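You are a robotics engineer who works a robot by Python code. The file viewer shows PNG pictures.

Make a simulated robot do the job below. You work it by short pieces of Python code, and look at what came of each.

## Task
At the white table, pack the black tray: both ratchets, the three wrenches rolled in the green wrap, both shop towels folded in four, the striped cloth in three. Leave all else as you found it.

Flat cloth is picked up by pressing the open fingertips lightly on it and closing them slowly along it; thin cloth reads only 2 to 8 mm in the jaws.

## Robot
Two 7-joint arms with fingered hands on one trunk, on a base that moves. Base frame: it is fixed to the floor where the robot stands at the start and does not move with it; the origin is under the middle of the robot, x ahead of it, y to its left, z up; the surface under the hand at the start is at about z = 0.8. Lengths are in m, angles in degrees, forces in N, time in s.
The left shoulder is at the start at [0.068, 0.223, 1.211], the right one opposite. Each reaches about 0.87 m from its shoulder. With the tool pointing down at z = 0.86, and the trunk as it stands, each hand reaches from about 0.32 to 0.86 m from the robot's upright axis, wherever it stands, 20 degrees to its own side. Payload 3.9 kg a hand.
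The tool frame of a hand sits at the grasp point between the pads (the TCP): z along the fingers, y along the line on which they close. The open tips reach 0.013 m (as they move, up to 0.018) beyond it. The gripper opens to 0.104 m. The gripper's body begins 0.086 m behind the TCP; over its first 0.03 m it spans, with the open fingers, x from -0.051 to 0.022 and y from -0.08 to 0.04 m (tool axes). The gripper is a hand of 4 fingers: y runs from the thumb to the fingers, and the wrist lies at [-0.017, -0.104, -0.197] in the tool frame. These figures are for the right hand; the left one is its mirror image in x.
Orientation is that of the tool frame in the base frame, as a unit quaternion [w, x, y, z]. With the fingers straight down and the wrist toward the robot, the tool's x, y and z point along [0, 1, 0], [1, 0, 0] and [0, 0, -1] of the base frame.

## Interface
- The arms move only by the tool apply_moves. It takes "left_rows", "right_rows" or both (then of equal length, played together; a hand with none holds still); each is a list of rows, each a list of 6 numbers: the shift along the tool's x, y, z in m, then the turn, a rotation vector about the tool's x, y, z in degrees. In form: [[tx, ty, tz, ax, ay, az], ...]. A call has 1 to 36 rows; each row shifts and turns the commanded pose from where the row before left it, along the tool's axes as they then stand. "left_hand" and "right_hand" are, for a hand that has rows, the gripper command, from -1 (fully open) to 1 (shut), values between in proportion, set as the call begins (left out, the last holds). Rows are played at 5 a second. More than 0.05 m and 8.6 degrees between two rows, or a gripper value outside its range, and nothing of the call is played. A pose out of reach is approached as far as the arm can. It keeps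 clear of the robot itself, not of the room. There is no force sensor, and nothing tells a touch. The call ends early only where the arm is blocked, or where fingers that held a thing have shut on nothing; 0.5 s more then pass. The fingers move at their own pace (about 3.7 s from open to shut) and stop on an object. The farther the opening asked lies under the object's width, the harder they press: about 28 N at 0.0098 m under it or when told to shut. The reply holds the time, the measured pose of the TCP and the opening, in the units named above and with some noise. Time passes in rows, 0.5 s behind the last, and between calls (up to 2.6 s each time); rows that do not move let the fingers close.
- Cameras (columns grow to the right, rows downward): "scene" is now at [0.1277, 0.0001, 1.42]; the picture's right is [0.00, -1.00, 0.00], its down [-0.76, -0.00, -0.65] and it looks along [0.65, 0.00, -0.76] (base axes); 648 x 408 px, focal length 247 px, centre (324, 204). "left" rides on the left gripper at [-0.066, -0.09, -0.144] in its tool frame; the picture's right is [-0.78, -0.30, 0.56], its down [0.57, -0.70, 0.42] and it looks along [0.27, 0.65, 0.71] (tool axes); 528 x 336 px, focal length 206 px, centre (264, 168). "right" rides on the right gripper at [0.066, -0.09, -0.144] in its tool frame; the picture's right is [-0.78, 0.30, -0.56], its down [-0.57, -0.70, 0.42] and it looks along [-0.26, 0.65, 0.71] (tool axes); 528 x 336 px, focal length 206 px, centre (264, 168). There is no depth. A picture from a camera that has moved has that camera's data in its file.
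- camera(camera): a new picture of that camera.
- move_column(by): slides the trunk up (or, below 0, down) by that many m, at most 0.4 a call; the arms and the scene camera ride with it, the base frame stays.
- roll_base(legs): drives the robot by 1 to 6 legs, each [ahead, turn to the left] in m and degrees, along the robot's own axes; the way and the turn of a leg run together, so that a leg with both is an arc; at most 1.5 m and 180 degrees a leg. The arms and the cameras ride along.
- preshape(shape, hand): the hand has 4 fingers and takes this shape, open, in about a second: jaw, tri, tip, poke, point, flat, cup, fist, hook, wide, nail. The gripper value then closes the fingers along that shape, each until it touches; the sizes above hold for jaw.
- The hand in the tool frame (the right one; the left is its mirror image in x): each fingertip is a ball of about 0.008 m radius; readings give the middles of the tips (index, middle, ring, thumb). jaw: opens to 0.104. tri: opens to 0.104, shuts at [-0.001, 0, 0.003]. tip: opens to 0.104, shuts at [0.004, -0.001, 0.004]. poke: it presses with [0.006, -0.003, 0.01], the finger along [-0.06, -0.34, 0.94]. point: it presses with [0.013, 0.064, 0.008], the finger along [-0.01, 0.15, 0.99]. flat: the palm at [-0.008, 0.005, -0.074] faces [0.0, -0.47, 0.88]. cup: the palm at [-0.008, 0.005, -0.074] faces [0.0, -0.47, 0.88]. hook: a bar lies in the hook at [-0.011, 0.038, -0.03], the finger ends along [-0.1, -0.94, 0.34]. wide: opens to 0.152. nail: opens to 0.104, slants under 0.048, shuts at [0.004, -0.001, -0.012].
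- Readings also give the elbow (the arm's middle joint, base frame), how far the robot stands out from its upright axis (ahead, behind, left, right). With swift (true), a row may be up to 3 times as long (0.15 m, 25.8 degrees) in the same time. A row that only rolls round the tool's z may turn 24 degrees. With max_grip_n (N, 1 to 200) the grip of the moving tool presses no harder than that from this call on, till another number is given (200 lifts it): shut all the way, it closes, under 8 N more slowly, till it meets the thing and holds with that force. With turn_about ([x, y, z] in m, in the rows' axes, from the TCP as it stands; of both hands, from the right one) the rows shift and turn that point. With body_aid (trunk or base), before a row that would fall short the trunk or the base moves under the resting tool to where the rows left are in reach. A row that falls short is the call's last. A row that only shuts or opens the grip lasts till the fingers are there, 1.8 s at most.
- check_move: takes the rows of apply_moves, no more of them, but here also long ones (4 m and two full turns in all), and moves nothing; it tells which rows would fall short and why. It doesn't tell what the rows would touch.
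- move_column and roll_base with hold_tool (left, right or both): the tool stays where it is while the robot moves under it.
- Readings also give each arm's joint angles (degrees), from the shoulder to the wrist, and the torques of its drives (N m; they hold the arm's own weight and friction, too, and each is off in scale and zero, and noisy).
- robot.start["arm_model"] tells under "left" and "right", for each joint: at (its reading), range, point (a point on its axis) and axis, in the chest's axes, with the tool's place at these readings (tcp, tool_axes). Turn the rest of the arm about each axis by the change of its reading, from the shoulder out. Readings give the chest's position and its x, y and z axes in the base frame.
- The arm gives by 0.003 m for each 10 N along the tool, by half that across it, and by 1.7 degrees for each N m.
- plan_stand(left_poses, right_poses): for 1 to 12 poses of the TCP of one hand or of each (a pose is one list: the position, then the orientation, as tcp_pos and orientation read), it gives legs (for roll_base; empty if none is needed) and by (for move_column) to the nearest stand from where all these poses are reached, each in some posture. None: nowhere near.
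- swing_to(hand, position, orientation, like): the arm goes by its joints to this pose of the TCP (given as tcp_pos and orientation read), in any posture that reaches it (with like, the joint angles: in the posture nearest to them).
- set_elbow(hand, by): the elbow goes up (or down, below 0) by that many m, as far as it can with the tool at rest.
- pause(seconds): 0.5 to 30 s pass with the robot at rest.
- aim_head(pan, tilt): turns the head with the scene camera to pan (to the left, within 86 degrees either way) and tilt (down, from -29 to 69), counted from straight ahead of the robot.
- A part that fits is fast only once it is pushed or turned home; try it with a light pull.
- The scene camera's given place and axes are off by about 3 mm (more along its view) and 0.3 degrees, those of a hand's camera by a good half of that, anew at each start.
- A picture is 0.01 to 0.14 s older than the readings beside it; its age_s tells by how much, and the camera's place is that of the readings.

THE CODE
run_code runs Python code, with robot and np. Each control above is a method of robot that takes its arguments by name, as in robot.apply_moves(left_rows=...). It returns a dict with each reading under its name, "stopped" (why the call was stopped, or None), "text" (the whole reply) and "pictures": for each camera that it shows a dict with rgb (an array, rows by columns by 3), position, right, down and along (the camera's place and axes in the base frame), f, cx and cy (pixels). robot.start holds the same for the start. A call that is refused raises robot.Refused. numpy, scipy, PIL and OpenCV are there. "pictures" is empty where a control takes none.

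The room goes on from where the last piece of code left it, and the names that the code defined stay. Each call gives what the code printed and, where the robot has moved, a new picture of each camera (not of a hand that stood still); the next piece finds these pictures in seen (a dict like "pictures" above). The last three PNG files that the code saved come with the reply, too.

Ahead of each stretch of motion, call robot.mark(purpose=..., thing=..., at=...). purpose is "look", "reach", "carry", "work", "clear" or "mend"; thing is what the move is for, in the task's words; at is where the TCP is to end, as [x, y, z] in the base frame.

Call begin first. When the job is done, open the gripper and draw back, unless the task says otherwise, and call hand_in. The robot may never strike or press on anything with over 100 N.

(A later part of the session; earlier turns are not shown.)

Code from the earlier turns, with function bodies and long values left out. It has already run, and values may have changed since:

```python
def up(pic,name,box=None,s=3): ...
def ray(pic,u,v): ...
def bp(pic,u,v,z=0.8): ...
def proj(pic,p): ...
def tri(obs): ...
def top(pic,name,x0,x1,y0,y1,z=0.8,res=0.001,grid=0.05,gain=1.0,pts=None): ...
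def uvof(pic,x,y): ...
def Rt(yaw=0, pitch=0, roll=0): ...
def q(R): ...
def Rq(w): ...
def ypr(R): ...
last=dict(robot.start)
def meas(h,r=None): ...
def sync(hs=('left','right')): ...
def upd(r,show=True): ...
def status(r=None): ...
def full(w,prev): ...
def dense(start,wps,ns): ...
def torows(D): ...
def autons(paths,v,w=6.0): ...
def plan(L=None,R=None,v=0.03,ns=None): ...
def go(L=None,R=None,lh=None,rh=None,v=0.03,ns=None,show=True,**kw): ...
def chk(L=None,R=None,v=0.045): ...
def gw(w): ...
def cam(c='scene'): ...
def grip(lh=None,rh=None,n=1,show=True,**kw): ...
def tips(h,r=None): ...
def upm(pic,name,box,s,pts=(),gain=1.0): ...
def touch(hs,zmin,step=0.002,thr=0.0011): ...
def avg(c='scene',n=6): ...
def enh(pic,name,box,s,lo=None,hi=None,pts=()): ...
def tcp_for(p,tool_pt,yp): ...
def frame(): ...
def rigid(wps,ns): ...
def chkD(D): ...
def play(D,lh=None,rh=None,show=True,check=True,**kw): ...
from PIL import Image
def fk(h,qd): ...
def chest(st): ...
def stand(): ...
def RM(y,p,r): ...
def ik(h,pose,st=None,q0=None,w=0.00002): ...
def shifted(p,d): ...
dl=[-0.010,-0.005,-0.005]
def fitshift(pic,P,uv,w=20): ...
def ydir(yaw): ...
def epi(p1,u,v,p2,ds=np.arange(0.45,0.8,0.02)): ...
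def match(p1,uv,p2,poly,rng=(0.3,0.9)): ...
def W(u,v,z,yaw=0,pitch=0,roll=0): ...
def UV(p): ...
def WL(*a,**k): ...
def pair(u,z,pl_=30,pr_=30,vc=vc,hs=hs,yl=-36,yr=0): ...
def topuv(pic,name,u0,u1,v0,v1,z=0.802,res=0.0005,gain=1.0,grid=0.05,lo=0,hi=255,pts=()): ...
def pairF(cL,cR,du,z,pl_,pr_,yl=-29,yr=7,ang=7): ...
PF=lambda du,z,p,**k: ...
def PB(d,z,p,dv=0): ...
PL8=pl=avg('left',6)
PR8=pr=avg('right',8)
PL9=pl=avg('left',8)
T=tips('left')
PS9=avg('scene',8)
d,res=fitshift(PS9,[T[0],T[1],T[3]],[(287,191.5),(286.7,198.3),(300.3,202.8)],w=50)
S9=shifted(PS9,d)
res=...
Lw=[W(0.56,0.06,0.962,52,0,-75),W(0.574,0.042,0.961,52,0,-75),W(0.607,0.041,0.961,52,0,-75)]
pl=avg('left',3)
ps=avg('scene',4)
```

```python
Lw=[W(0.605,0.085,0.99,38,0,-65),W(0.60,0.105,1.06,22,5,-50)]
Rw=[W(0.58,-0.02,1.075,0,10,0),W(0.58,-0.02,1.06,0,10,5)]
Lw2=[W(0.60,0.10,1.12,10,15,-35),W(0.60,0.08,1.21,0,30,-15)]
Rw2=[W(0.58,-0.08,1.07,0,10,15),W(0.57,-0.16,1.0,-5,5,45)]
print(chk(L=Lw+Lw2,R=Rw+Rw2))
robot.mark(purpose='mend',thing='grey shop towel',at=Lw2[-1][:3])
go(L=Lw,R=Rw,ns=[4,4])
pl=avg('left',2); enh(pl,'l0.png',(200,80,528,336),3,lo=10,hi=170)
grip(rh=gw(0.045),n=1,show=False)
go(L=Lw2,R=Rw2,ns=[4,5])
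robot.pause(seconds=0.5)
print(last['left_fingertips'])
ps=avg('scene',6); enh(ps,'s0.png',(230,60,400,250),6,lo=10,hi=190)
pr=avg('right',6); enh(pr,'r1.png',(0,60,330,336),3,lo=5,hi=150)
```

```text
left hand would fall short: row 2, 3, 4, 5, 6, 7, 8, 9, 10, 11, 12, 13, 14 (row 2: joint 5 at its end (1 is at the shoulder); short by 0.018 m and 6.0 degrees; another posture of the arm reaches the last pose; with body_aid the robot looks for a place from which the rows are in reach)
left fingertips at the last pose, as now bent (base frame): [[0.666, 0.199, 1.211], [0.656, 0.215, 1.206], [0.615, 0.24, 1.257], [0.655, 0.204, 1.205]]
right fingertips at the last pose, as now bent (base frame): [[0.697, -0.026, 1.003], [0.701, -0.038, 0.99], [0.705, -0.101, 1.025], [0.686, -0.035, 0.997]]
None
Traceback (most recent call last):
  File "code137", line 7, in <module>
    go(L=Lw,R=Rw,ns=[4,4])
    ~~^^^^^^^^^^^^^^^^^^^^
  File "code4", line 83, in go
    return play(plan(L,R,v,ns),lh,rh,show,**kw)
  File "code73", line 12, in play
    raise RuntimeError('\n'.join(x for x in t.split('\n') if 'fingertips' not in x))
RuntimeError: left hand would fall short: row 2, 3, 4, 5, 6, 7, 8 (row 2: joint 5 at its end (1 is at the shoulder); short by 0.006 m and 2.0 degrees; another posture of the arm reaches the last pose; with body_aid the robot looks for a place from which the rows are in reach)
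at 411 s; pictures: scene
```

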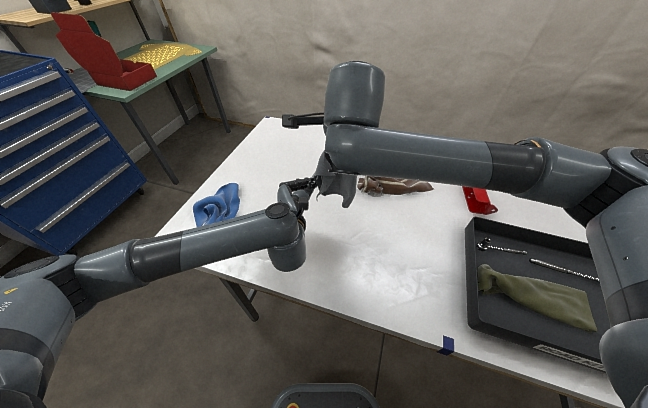

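```python
import re
def short(t): return '\n'.join(x for x in t.split('\n') if 'fingertips' not in x)
import io,contextlib
def chk2(**k):
    b=io.StringIO()
    with contextlib.redirect_stdout(b): chk(**k)
    return short(b.getvalue()).strip()
c1=[W(0.60,0.085,0.975,25,0,-78),W(0.60,0.10,1.0,0,0,-75),W(0.60,0.105,1.06,0,5,-50),W(0.60,0.10,1.12,0,15,-35),W(0.60,0.08,1.21,0,30,-15)]
c2=[W(0.60,0.085,0.975,25,0,-90),W(0.60,0.10,1.0,-5,0,-85),W(0.60,0.105,1.06,-10,5,-60),W(0.60,0.10,1.12,-10,15,-35),W(0.60,0.08,1.21,0,30,-15)]
c3=[W(0.60,0.085,0.975,30,15,-85),W(0.60,0.10,1.0,5,15,-80),W(0.60,0.105,1.06,0,15,-60),W(0.60,0.10,1.12,0,20,-35),W(0.60,0.08,1.21,0,30,-15)]
for c in (c1,c2,c3): print(chk2(L=c))
print(last['left_elbow'])
q0=last['left_joint angles']
for p in c1: 
    s=ik('left',p,q0=q0); q0=s[0]; print(s)
```

```text
left hand would fall short: row 19, 20, 21, 22, 23, 24 (row 19: joint 3, 5 at its end (1 is at the shoulder); short by 0.015 m and 4.0 degrees; another posture of the arm reaches the last pose; with body_aid the robot looks for a place from which the rows are in reach)
every row is in reach
every row is in reach
[0.2488, 0.4149, 1.0708]
([39, 69, -59, 118, 157, 28, 0], 0.0, [0.19, 0.47, 1.14])
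([41, 72, -53, 105, 155, -12, 1], 0.0, [0.18, 0.47, 1.16])
([31, 68, -35, 121, 62, -33, 72], 0.1, [0.17, 0.47, 1.13])
([39, 69, -35, 127, 47, -47, 78], 0.0, [0.19, 0.47, 1.15])
([57, 64, -42, 130, 31, -70, 80], 0.0, [0.25, 0.46, 1.18])
at 411 s; pictures: scene
```

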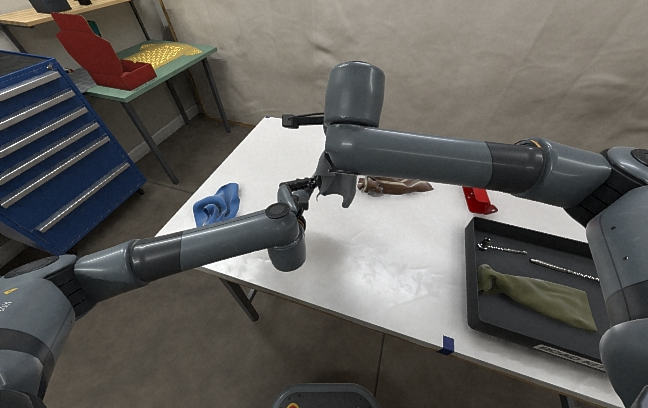

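```python
Rw=[W(0.58,-0.02,1.068,0,10,0),W(0.58,-0.02,1.048,0,10,3),W(0.58,-0.02,1.05,0,10,6)]
robot.mark(purpose='mend',thing='grey shop towel',at=c2[-1][:3])
go(L=c2[:3],R=Rw,ns=[4,4,4])
pl=avg('left',2); enh(pl,'l0.png',(200,80,528,336),3,lo=10,hi=170)
print(chk2(L=c2[3:],R=Rw2))
```

```text
left pos [0.6522 0.2284 1.0611] ypr [  6.8   5.2 -60.4] err mm [-0.3 -0.7  1.1] w 0.0 tri q [74, 81, -96, 108, 29, 17, 121]
right pos [0.667  0.1032 1.0506] ypr [16.5 10.1  6. ] err mm [-1.8 -0.4  0.6] w 0.0 tri q [64, 52, -64, 123, 33, -82, 86]
t 415.1 base [0.1073, -0.0422, 16.5] chest z 1.2088
every row is in reach
at 416 s; pictures: scene, right, left, l0.png
```

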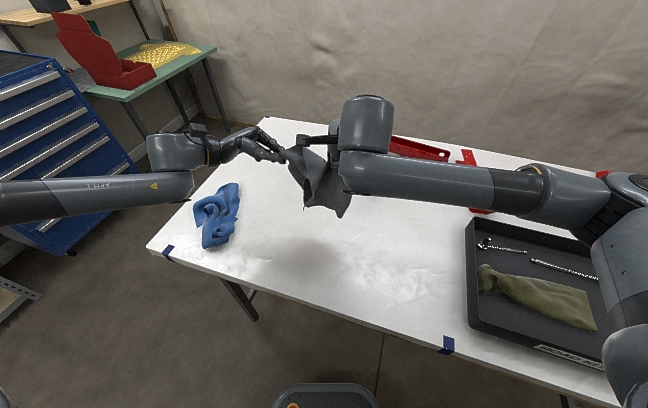

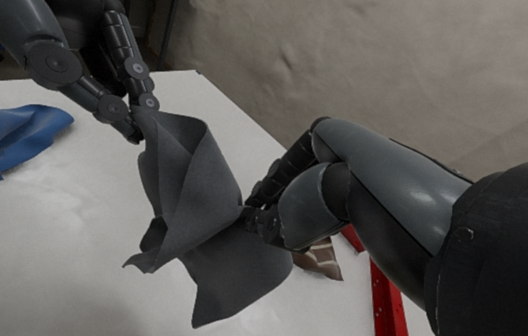

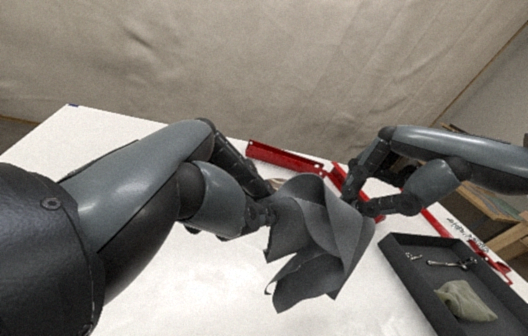

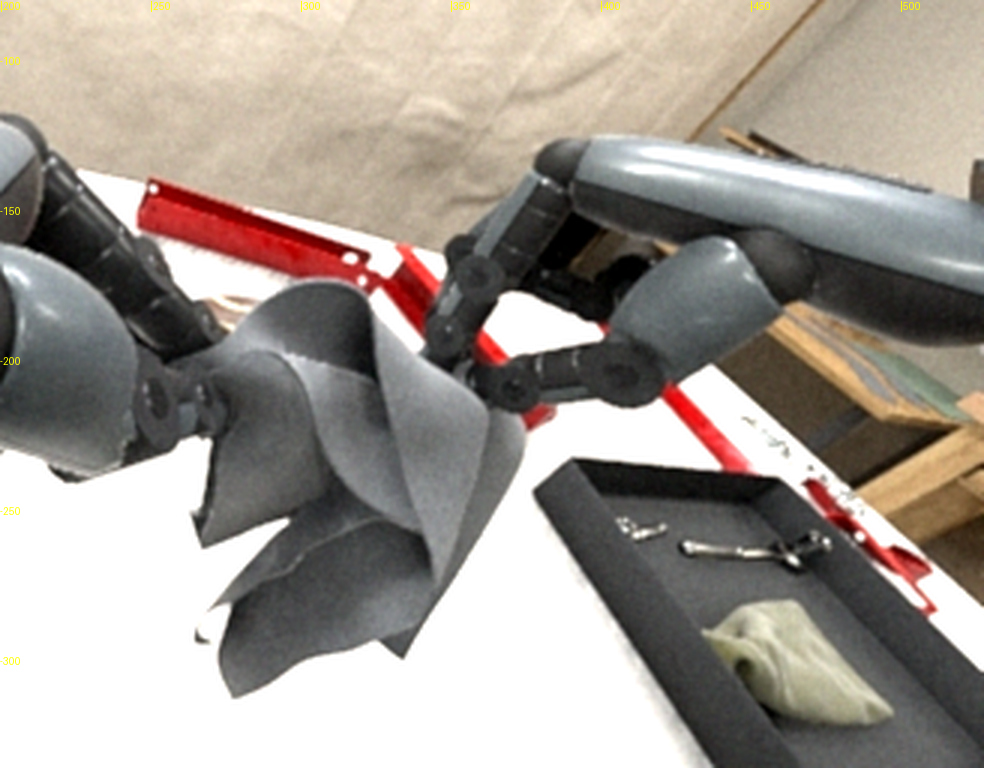

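```python
grip(rh=gw(0.05),n=1,show=False)
go(L=c2[3:],R=Rw2,ns=[5,5])
robot.pause(seconds=0.5)
print(last['left_fingertips'])
ps=avg('scene',6); enh(ps,'s0.png',(230,60,400,250),6,lo=10,hi=190)
pr=avg('right',6); enh(pr,'r1.png',(0,60,330,336),3,lo=5,hi=150)
```

```text
left pos [0.6585 0.2051 1.2109] ypr [ 16.4  30.2 -15. ] err mm [-1.1 -0.   0.9] w 0.0 tri q [130, 80, -124, 132, 28, -43, 118]
right pos [ 0.6975 -0.0338  1.0003] ypr [11.7  5.2 45.2] err mm [-1.5 -0.3  0.3] w 0.0501 tri q [23, 82, -42, 126, 43, -21, 90]
t 420.4 base [0.1073, -0.0422, 16.5] chest z 1.2097
[[-0.0075, 0.0053, 0.0051], [0.0112, -0.0028, 0.0028], [0.0306, -0.0039, -0.0644], [0.0009, -0.0053, 0.0039]]
at 426 s; pictures: scene, right, left, s0.png, r1.png
```

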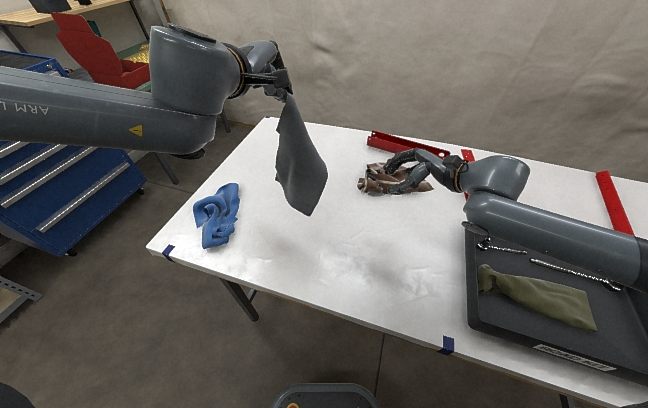

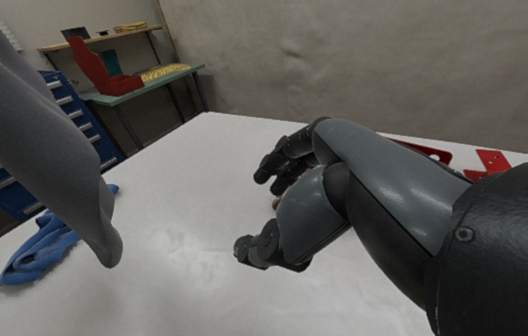

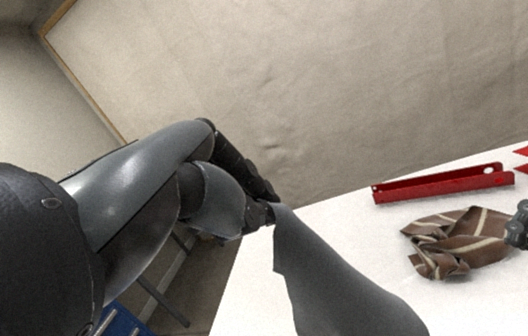

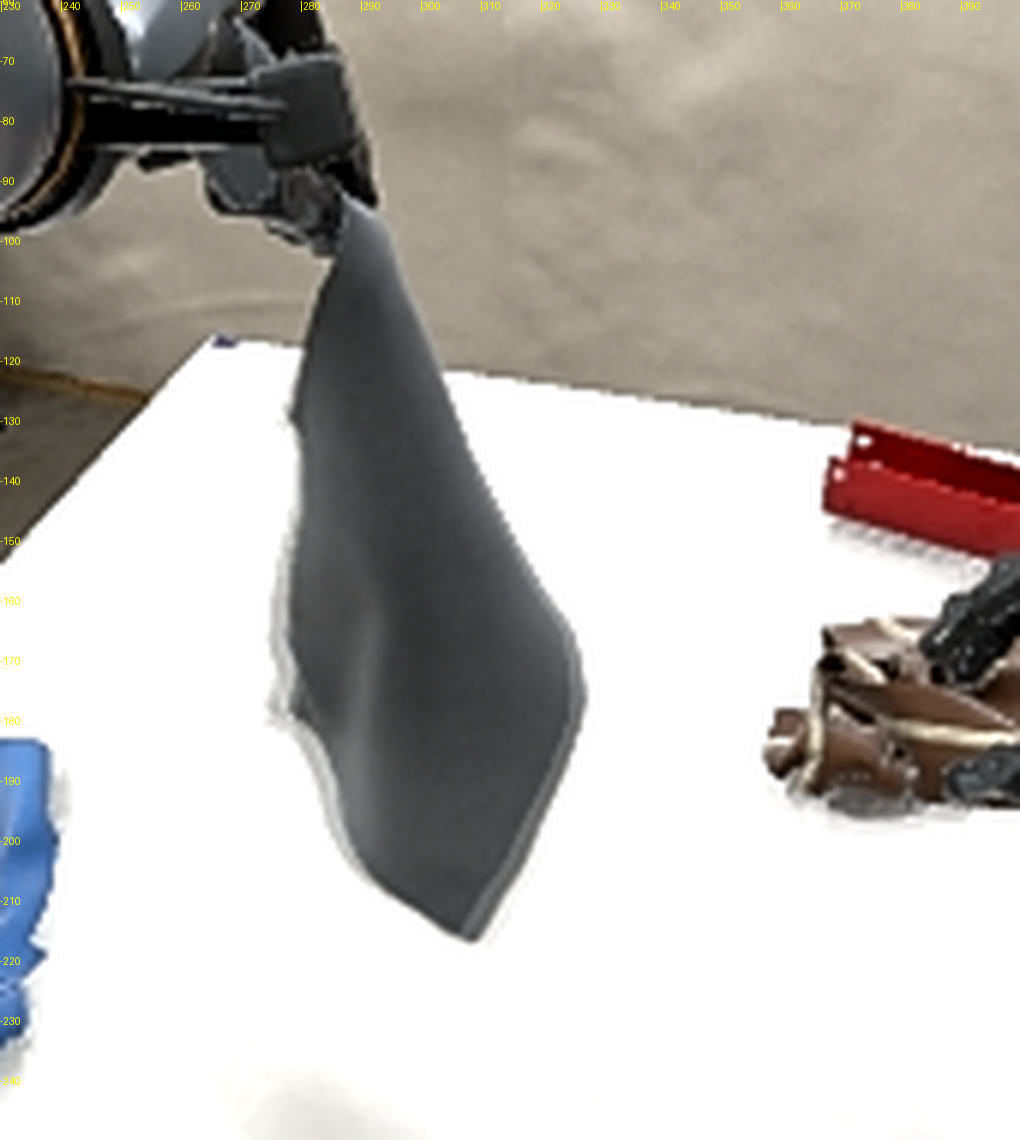

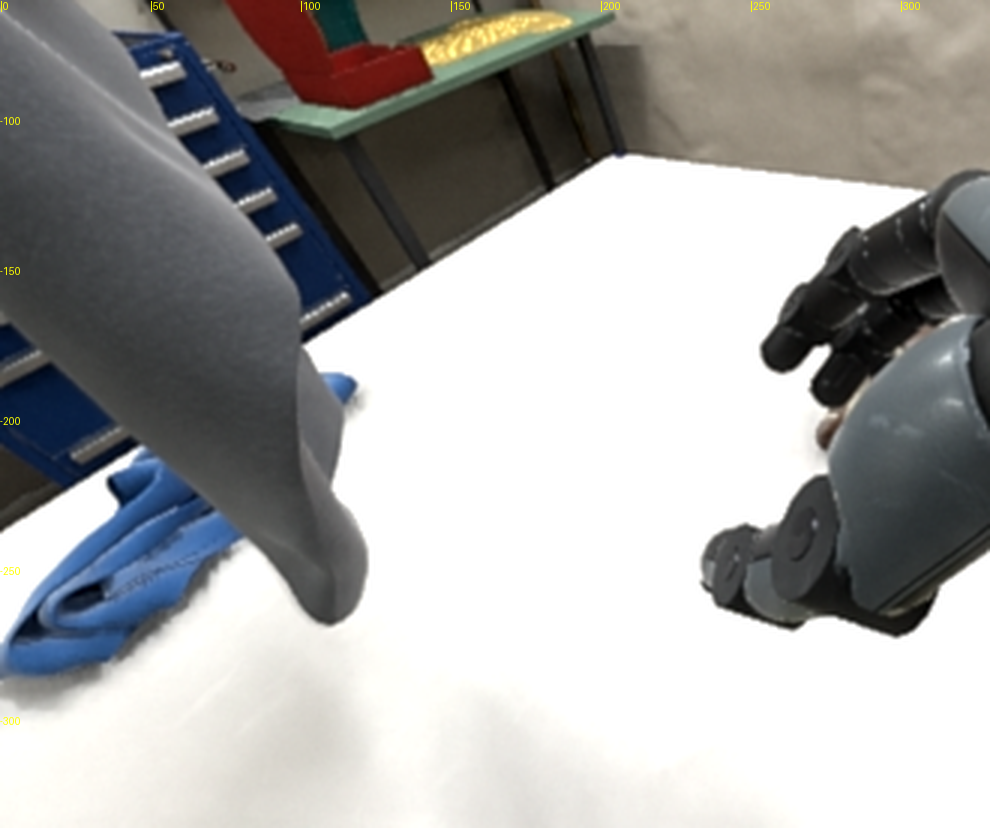

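```python
r=robot.pause(seconds=2.0); upd(r,False)
PS10=ps=avg('scene',6); enh(ps,'s0.png',(260,120,345,230),10,lo=20,hi=120)
PR10=pr=avg('right',6); enh(pr,'r1.png',(0,20,160,290),4,lo=20,hi=130)
print(last['left_elbow'],last['right_elbow'])
```

```text
[0.193, 0.426, 1.396] [0.3969, -0.4761, 1.1701]
at 428 s; pictures: scene, s0.png, r1.png
```

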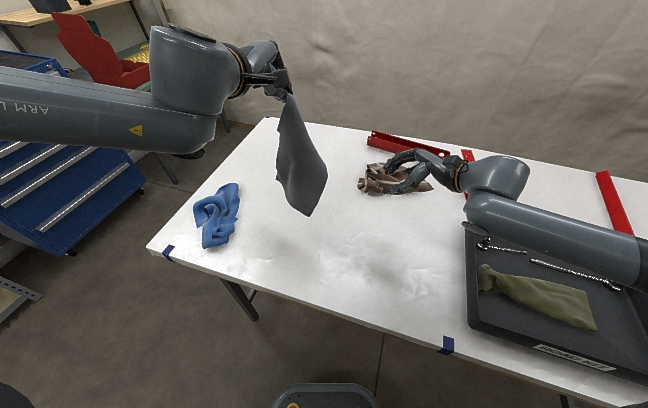

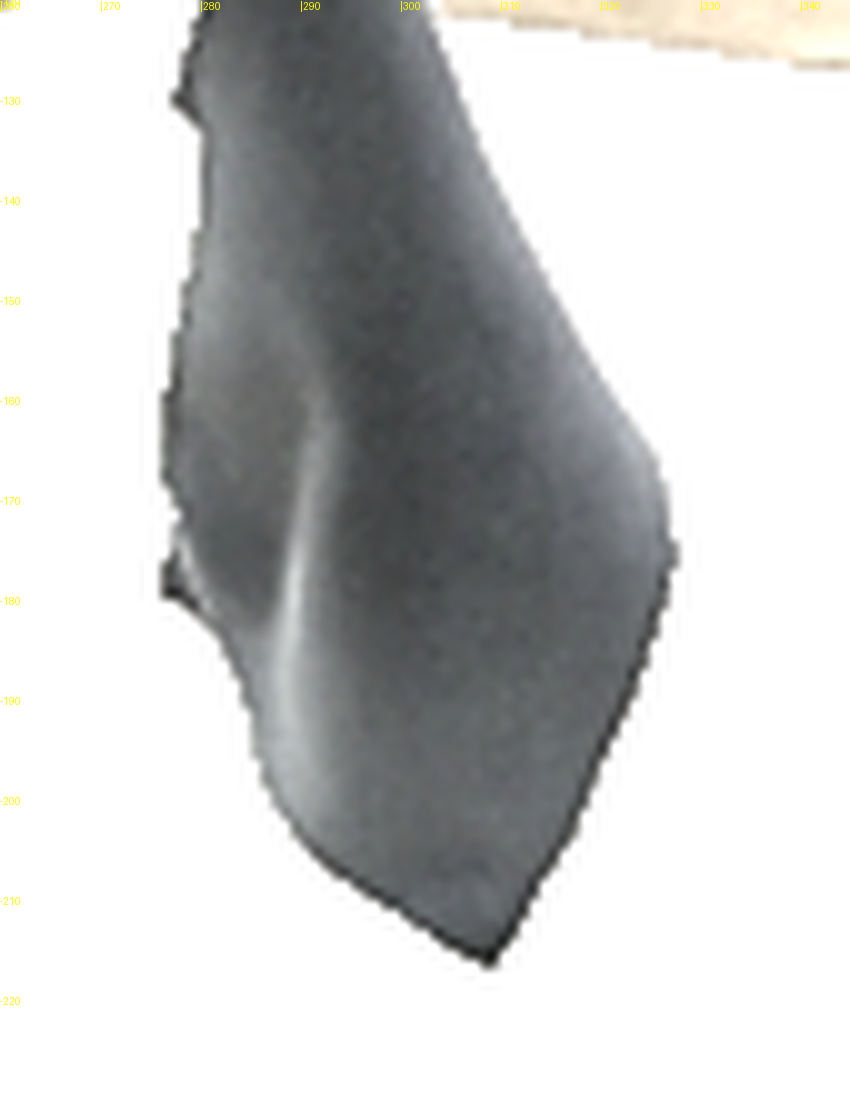

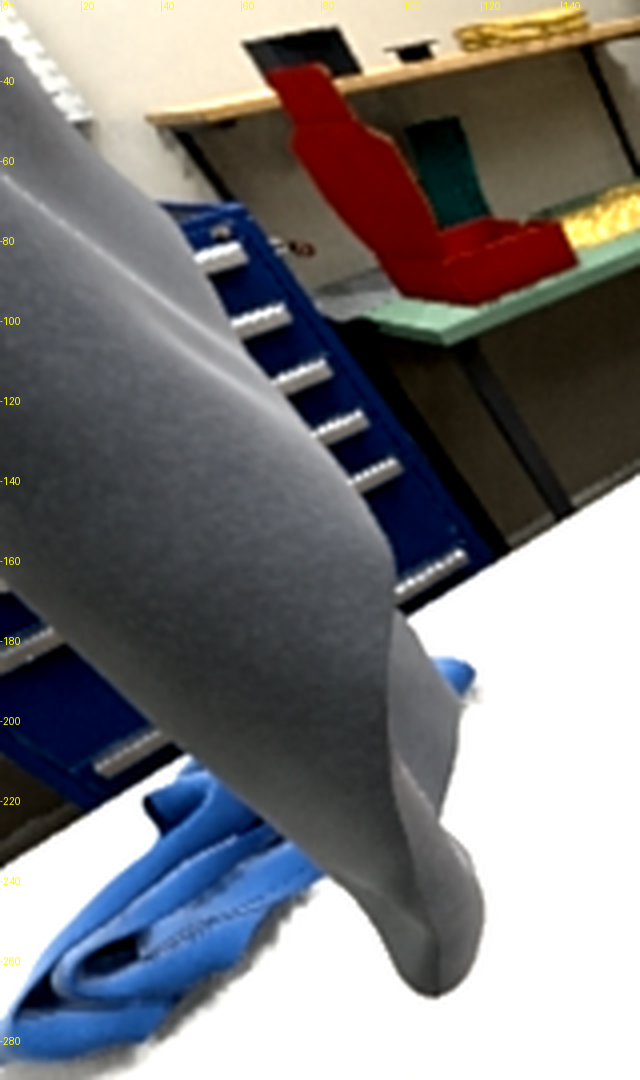

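```python
robot.mark(purpose='mend',thing='grey shop towel',at=W(0.60,0.08,1.22)[:3])
r=robot.set_elbow(hand='left',by=-0.3); upd(r,False); sync(); print(r['stopped'],last['left_elbow'],last['left_joint angles'])
go(L=[W(0.60,0.08,1.22,-80,35,0)],ns=[12])
r=robot.pause(seconds=1.5); upd(r,False)
PS10=ps=avg('scene',6); enh(ps,'s0.png',(255,110,345,230),9,lo=10,hi=130)
PR10=pr=avg('right',6); enh(pr,'r1.png',(0,20,200,300),4,lo=10,hi=130)
```

```text
None [0.2762, 0.4179, 1.102] [47.1, 46.4, -29.6, 128.9, 23.8, -80.5, 65.1]
left pos [0.6604 0.2064 1.2206] ypr [-63.3  34.9  -0. ] err mm [0.8 1.3 0.6] w 0.0 tri q [53, 45, -10, 96, 109, -74, -32]
right pos [ 0.6975 -0.034   1.0004] ypr [11.7  5.2 45.2] err mm [ 0.   0.  -0.1] w 0.0501 tri q [23, 82, -42, 126, 43, -21, 90]
t 435.5 base [0.1073, -0.0422, 16.5] chest z 1.2088
at 438 s; pictures: scene, left, s0.png, r1.png
```

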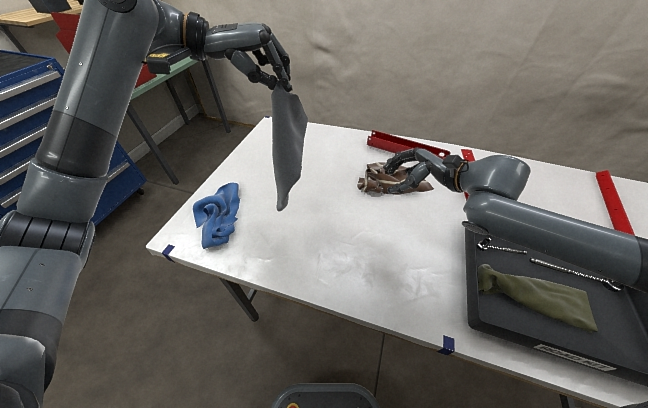

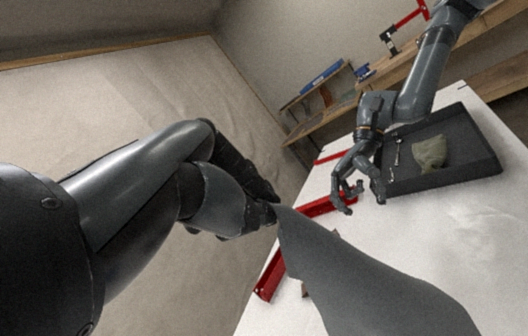

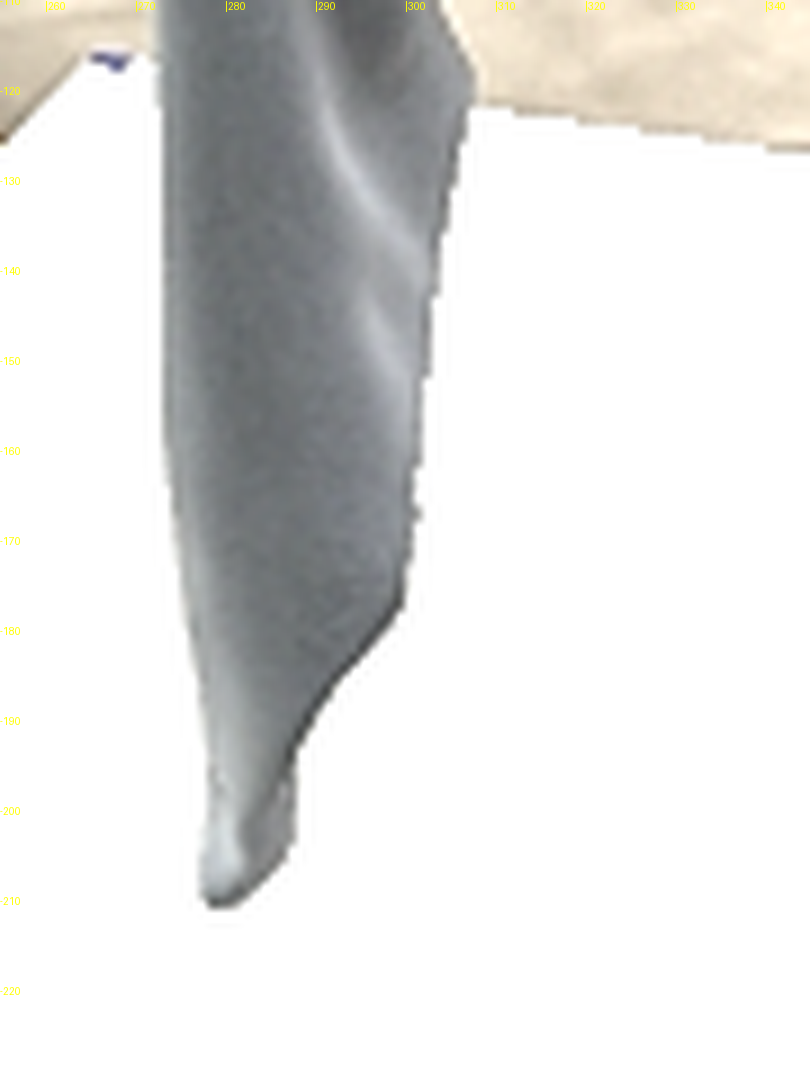

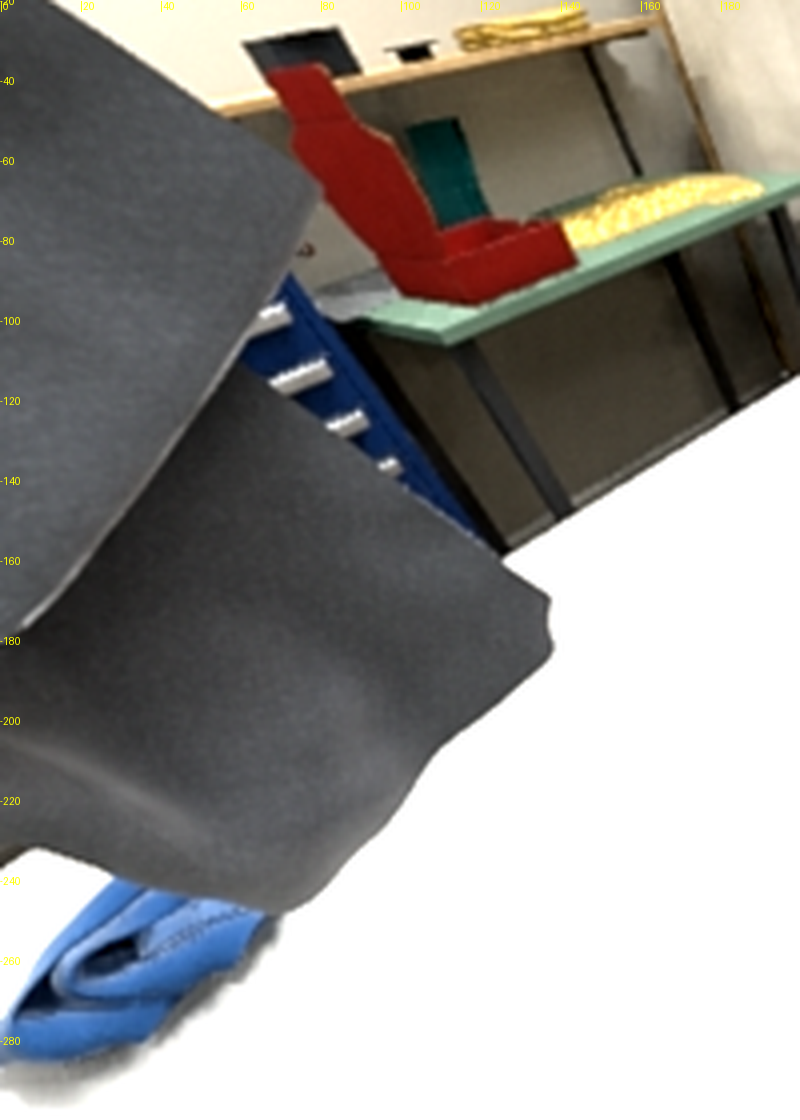

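```python
apex=np.array(last['left_tcp_pos'])+dl
def epi2(p1,uv,p2,zs):
    return [(z,proj(p2,bp(p1,*uv,z)).round(0).tolist()) for z in zs]
for uv in [(80,68),(137,169),(138,182),(72,248),(8,231),(0,180)]:
    o=np.array(PR10['position']); d=ray(PR10,*uv); d=d[1] if isinstance(d,tuple) else d; d=np.array(d)/np.linalg.norm(d)
    print(uv)
    for s in (0.22,0.27,0.32,0.37,0.42,0.47):
        P=o+s*d; print('   ',UV(P).round(3),proj(PS10,P).round(0),np.linalg.norm(P-apex).round(3))
PL10=avg('left',4); enh(PL10,'l1.png',(250,180,500,336),4,lo=10,hi=170)
Image.fromarray(np.clip(PR10['rgb']*1.6,0,255).astype(np.uint8)).resize((1056,672),Image.LANCZOS).save('r.png')
enh(PS10,'s0.png',(255,70,335,220),7,lo=10,hi=130)
```

```text
(80, 68)
    [ 0.592 -0.031  1.118] [340. 131.] 0.147
    [0.621 0.009 1.113] [321. 126.] 0.128
    [0.651 0.05  1.108] [304. 121.] 0.127
    [0.68  0.09  1.103] [288. 116.] 0.145
    [0.709 0.13  1.098] [274. 112.] 0.175
    [0.739 0.17  1.093] [260. 108.] 0.213
(137, 169)
    [ 0.573 -0.047  1.036] [345. 166.] 0.221
    [ 0.598 -0.011  1.012] [330. 167.] 0.223
    [0.623 0.025 0.989] [316. 167.] 0.235
    [0.648 0.062 0.965] [303. 168.] 0.258
    [0.673 0.098 0.942] [291. 168.] 0.287
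    [0.698 0.134 0.918] [281. 169.] 0.321
(138, 182)
    [ 0.565 -0.049  1.027] [346. 171.] 0.23
    [ 0.589 -0.013  1.001] [330. 173.] 0.233
    [0.612 0.023 0.975] [316. 174.] 0.248
    [0.636 0.059 0.95 ] [304. 175.] 0.27
    [0.659 0.095 0.924] [293. 176.] 0.3
    [0.683 0.131 0.899] [282. 177.] 0.334
(72, 248)
    [ 0.504 -0.031  1.014] [339. 194.] 0.245
    [0.514 0.009 0.986] [321. 199.] 0.252
    [0.523 0.049 0.958] [305. 204.] 0.268
    [0.533 0.089 0.929] [290. 208.] 0.292
    [0.543 0.129 0.901] [277. 212.] 0.322
    [0.552 0.169 0.873] [265. 216.] 0.357
(8, 231)
    [ 0.497 -0.012  1.044] [331. 187.] 0.215
    [0.504 0.033 1.022] [311. 191.] 0.216
    [0.512 0.077 1.001] [292. 195.] 0.229
    [0.52  0.121 0.979] [274. 199.] 0.25
    [0.528 0.166 0.958] [258. 202.] 0.279
    [0.536 0.21  0.936] [243. 206.] 0.314
(0, 180)
    [ 0.517 -0.005  1.071] [328. 171.] 0.183
    [0.529 0.041 1.055] [307. 173.] 0.176
    [0.541 0.086 1.039] [287. 174.] 0.183
    [0.554 0.132 1.024] [269. 176.] 0.202
    [0.566 0.178 1.008] [252. 177.] 0.231
    [0.579 0.224 0.993] [236. 178.] 0.266
at 438 s; pictures: l1.png, r.png, s0.png
```

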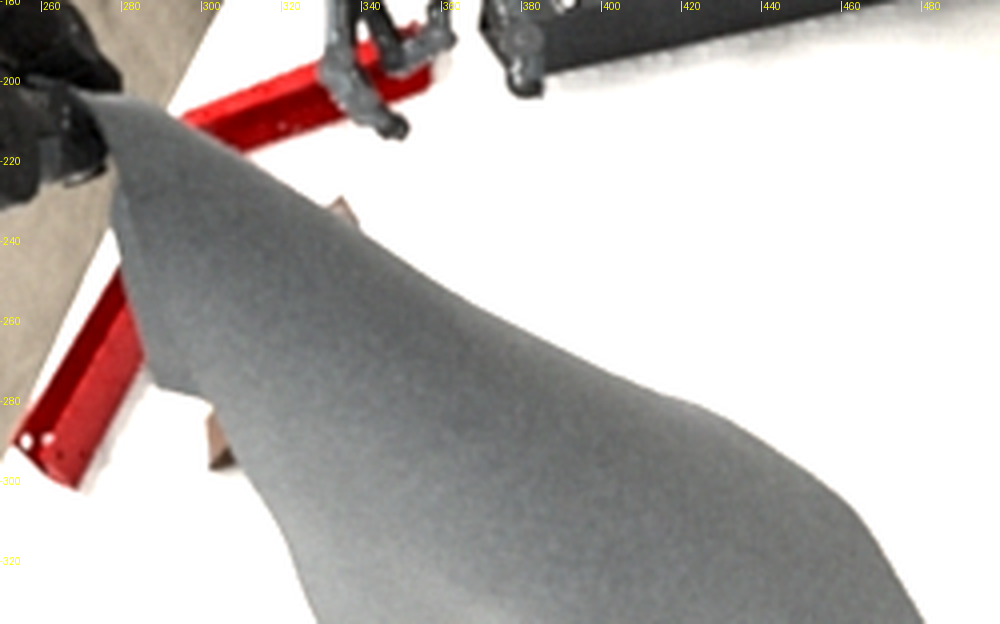

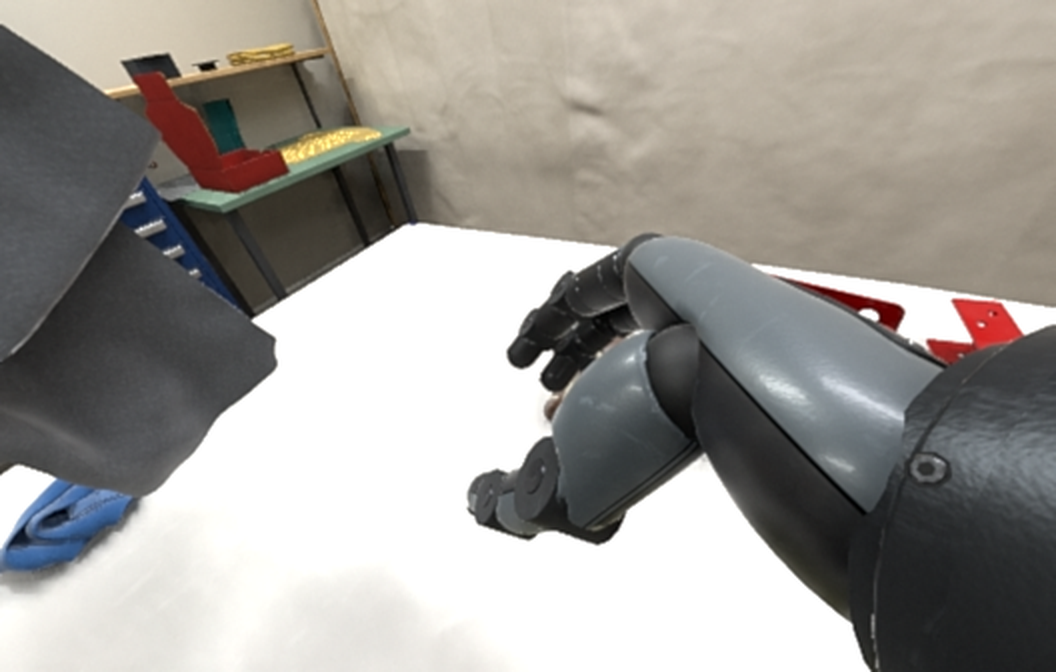

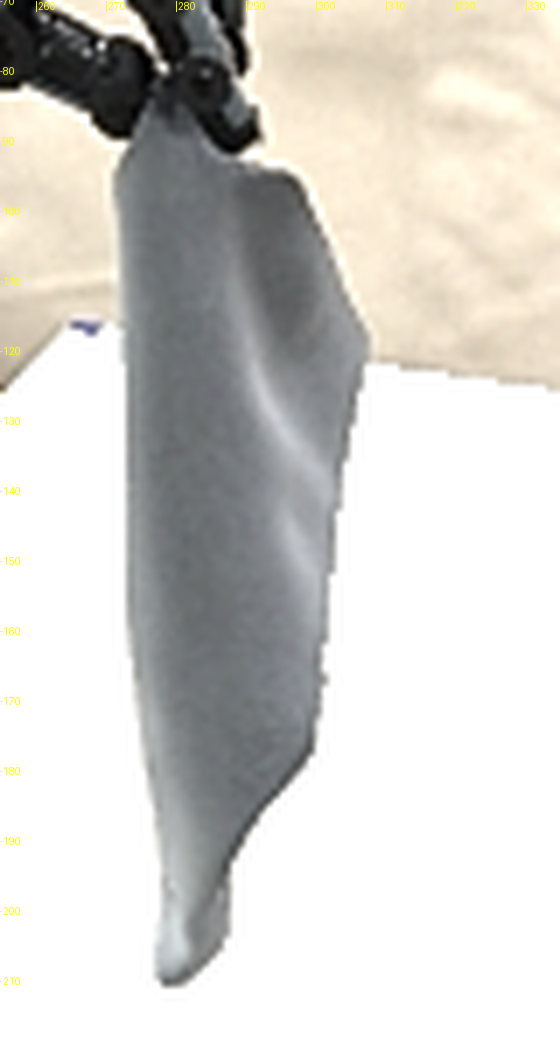

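```python
Lt=W(0.56,0.08,1.22,-118,22,0); Rp=W(0.595,-0.045,0.975,18,0,72)
print(chk2(L=[Lt],R=[Rp]))
robot.mark(purpose='reach',thing='grey shop towel',at=Rp[:3])
go(L=[Lt],R=[Rp],ns=[8])
r=robot.pause(seconds=1.5); upd(r,False)
T=tips('right')
PS11=ps=avg('scene',6); enh(ps,'s0.png',(265,140,385,240),9,lo=10,hi=160,pts=list(T))
PR11=pr=avg('right',6); enh(pr,'r1.png',(80,100,330,336),4,lo=10,hi=130)
```

```text
every row is in reach
left pos [0.6214 0.1951 1.2208] ypr [-101.5   22.     0.2] err mm [0.2 1.3 0.8] w 0.0 tri q [73, 38, -20, 69, 124, -108, -55]
right pos [0.6909 0.0835 0.9743] ypr [34.3  0.1 71.7] err mm [ 0.6 -0.3 -0.7] w 0.0501 tri q [37, 54, -42, 94, 128, -35, 10]
t 440.4 base [0.1073, -0.0422, 16.5] chest z 1.2096
at 452 s; pictures: scene, right, left, s0.png, r1.png
```

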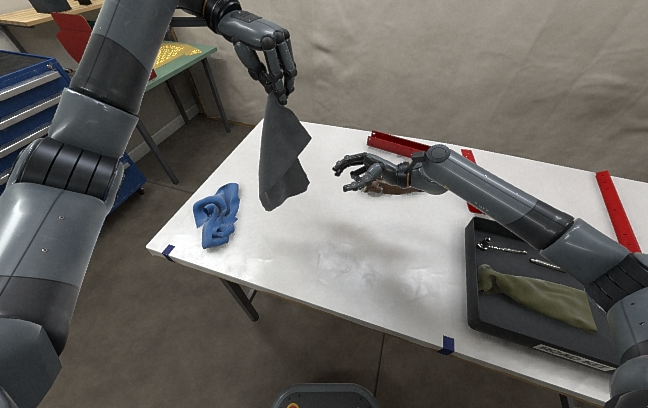

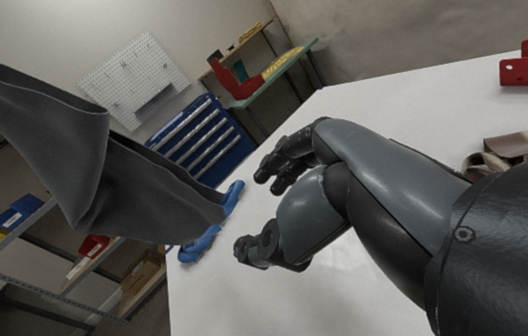

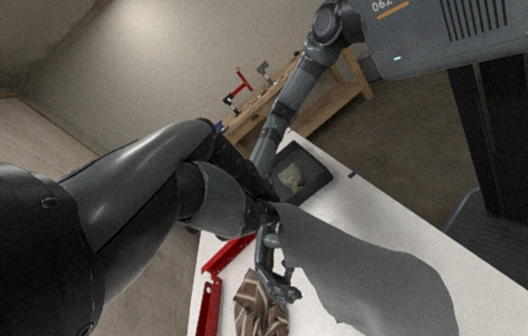

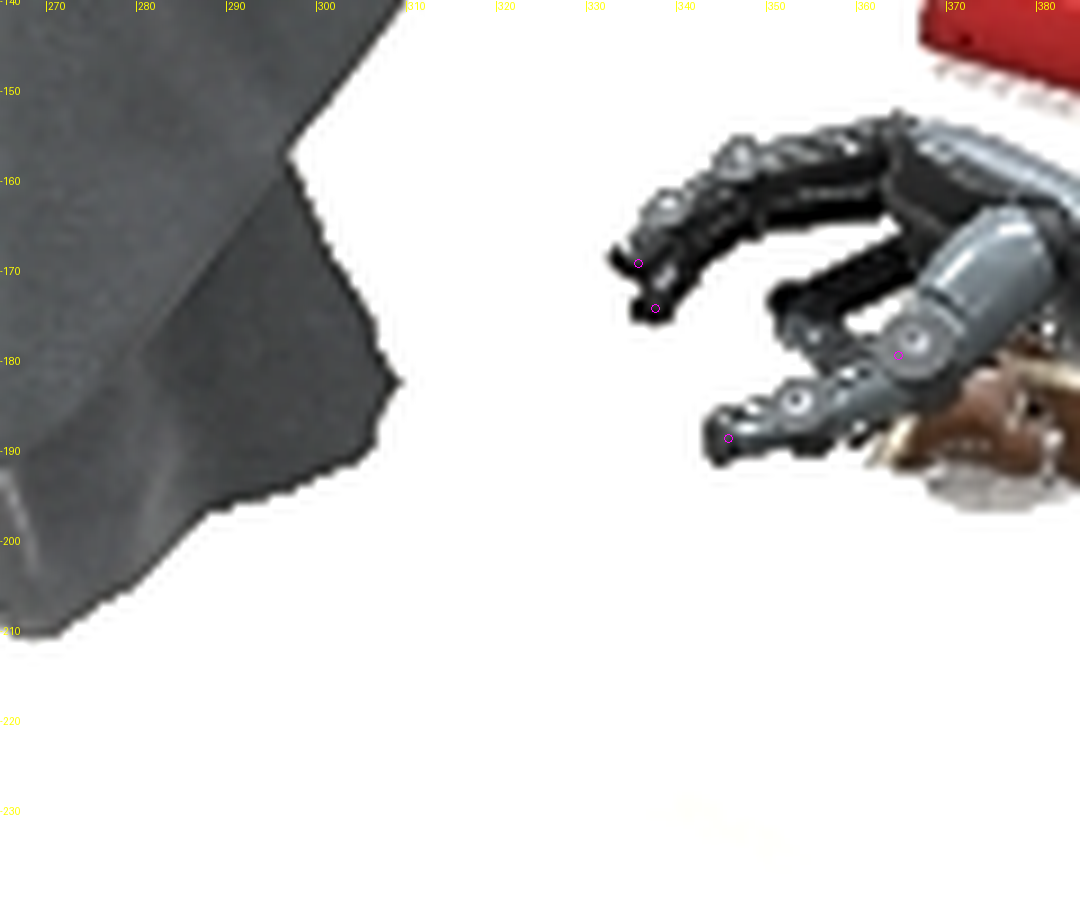

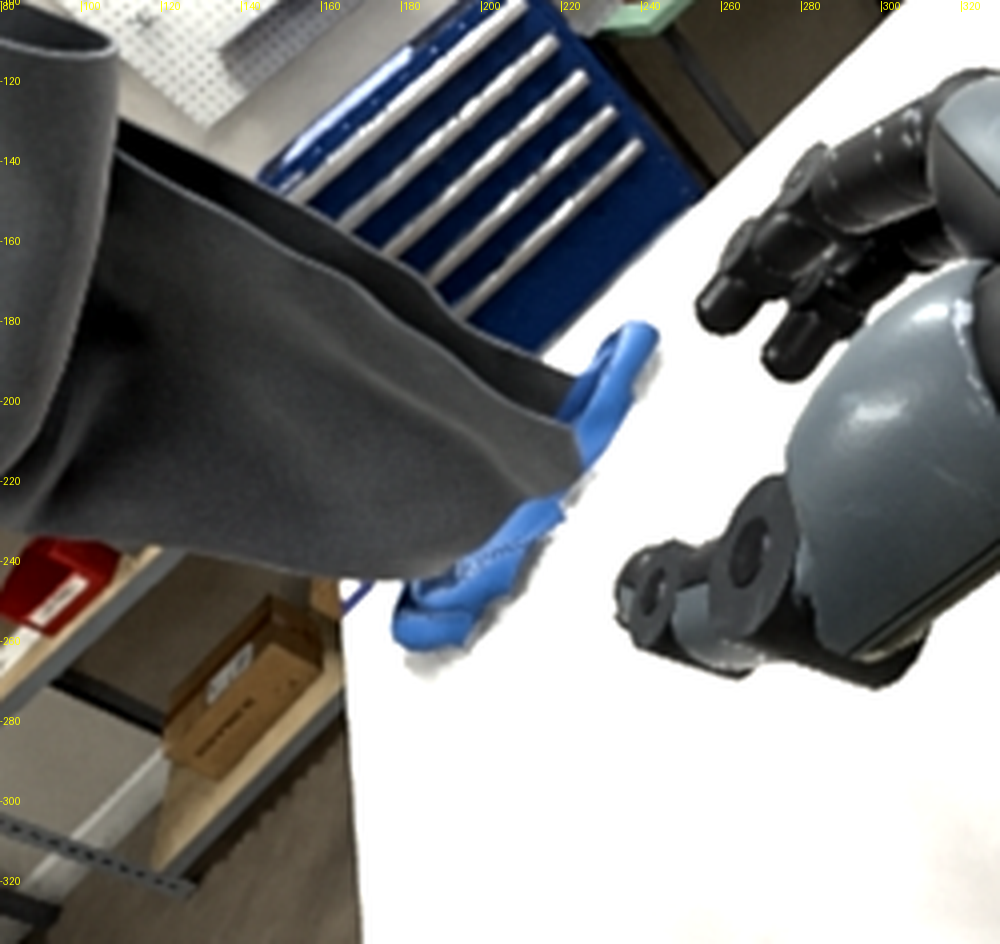

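```python
for nm,a,b in [('far',(309.5,182),(224,194)),('near',(306.3,190),(226,217)),('near2',(306.5,185),(222,206))]:
    P,res=tri([(PS11,*a),(PR11,*b)]); print(nm,UV(P),np.round(res,1).tolist())
edgeN=[(110,138),(140,152),(165,169),(185,186),(205,200),(222,206),(226,217)]
edgeF=[(110,129),(150,148),(180,165),(195,180),(224,194)]
for uv in [(306,175),(303,169),(300,163)]: print(uv,UV(match(PS11,uv,PR11,edgeN)[0]),UV(match(PS11,uv,PR11,edgeF)[0]))
low=[(226,217),(210,225),(200,236),(180,244),(150,242)]
for uv in [(302,192),(297,194),(288,197)]: m=match(PS11,uv,PR11,low); print(uv,UV(m[0]),m[1])
```

```text
far [0.6039 0.0427 0.9625] [[-0.4, -2.1], [0.7, 4.5]]
near [0.5894 0.0509 0.9399] [[-0.1, -0.2], [0.1, 0.5]]
near2 [0.5956 0.0501 0.9539] [[-0.1, -0.6], [0.2, 1.2]]
(306, 175) [0.5867 0.0483 0.9961] [0.605  0.0501 0.9792]
(303, 169) [0.5865 0.0545 1.0161] [0.5992 0.0559 1.0049]
(300, 163) [0.587  0.0605 1.0346] [0.6023 0.0625 1.0218]
(302, 192) [0.58   0.0616 0.941 ] 0.1
(297, 194) [0.5773 0.0751 0.9362] 0.3
(288, 197) [0.5786 0.1008 0.9227] 0.1
at 452 s; pictures: none, as the robot has not moved
```

```python
g=W(0.588,0.069,0.971,12,0,72)
robot.mark(purpose='reach',thing='grey shop towel',at=g[:3])
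go(R=[W(0.598,0.02,0.973,15,0,72),g],ns=[3,3],show=False)
pr=avg('right',2); enh(pr,'r0.png',(150,100,350,300),5,lo=5,hi=120)
grip(rh=1,n=1,max_grip_n=28)
print(last['right_fingertips'])
pr=avg('right',2); enh(pr,'r1.png',(150,100,350,300),5,lo=5,hi=120)
```

```text
left pos [0.6221 0.1946 1.2204] ypr [-101.4   22.     0.1] err mm [0.9 0.8 0.4] w 0.0 tri q [73, 38, -20, 69, 124, -108, -55]
right pos [0.6514 0.1909 0.9703] ypr [28.5 -0.1 71.6] err mm [ 0.2 -0.3 -0.7] w 0.0 tri q [59, 52, -74, 102, 116, -2, 35]
t 460.1 base [0.1073, -0.0422, 16.5] chest z 1.2095
[[0.007, 0.0034, 0.0048], [-0.011, 0.0023, 0.004], [-0.0294, -0.0072, -0.0591], [-0.0012, -0.0086, 0.0044]]
at 461 s; pictures: scene, right, r0.png, r1.png
```

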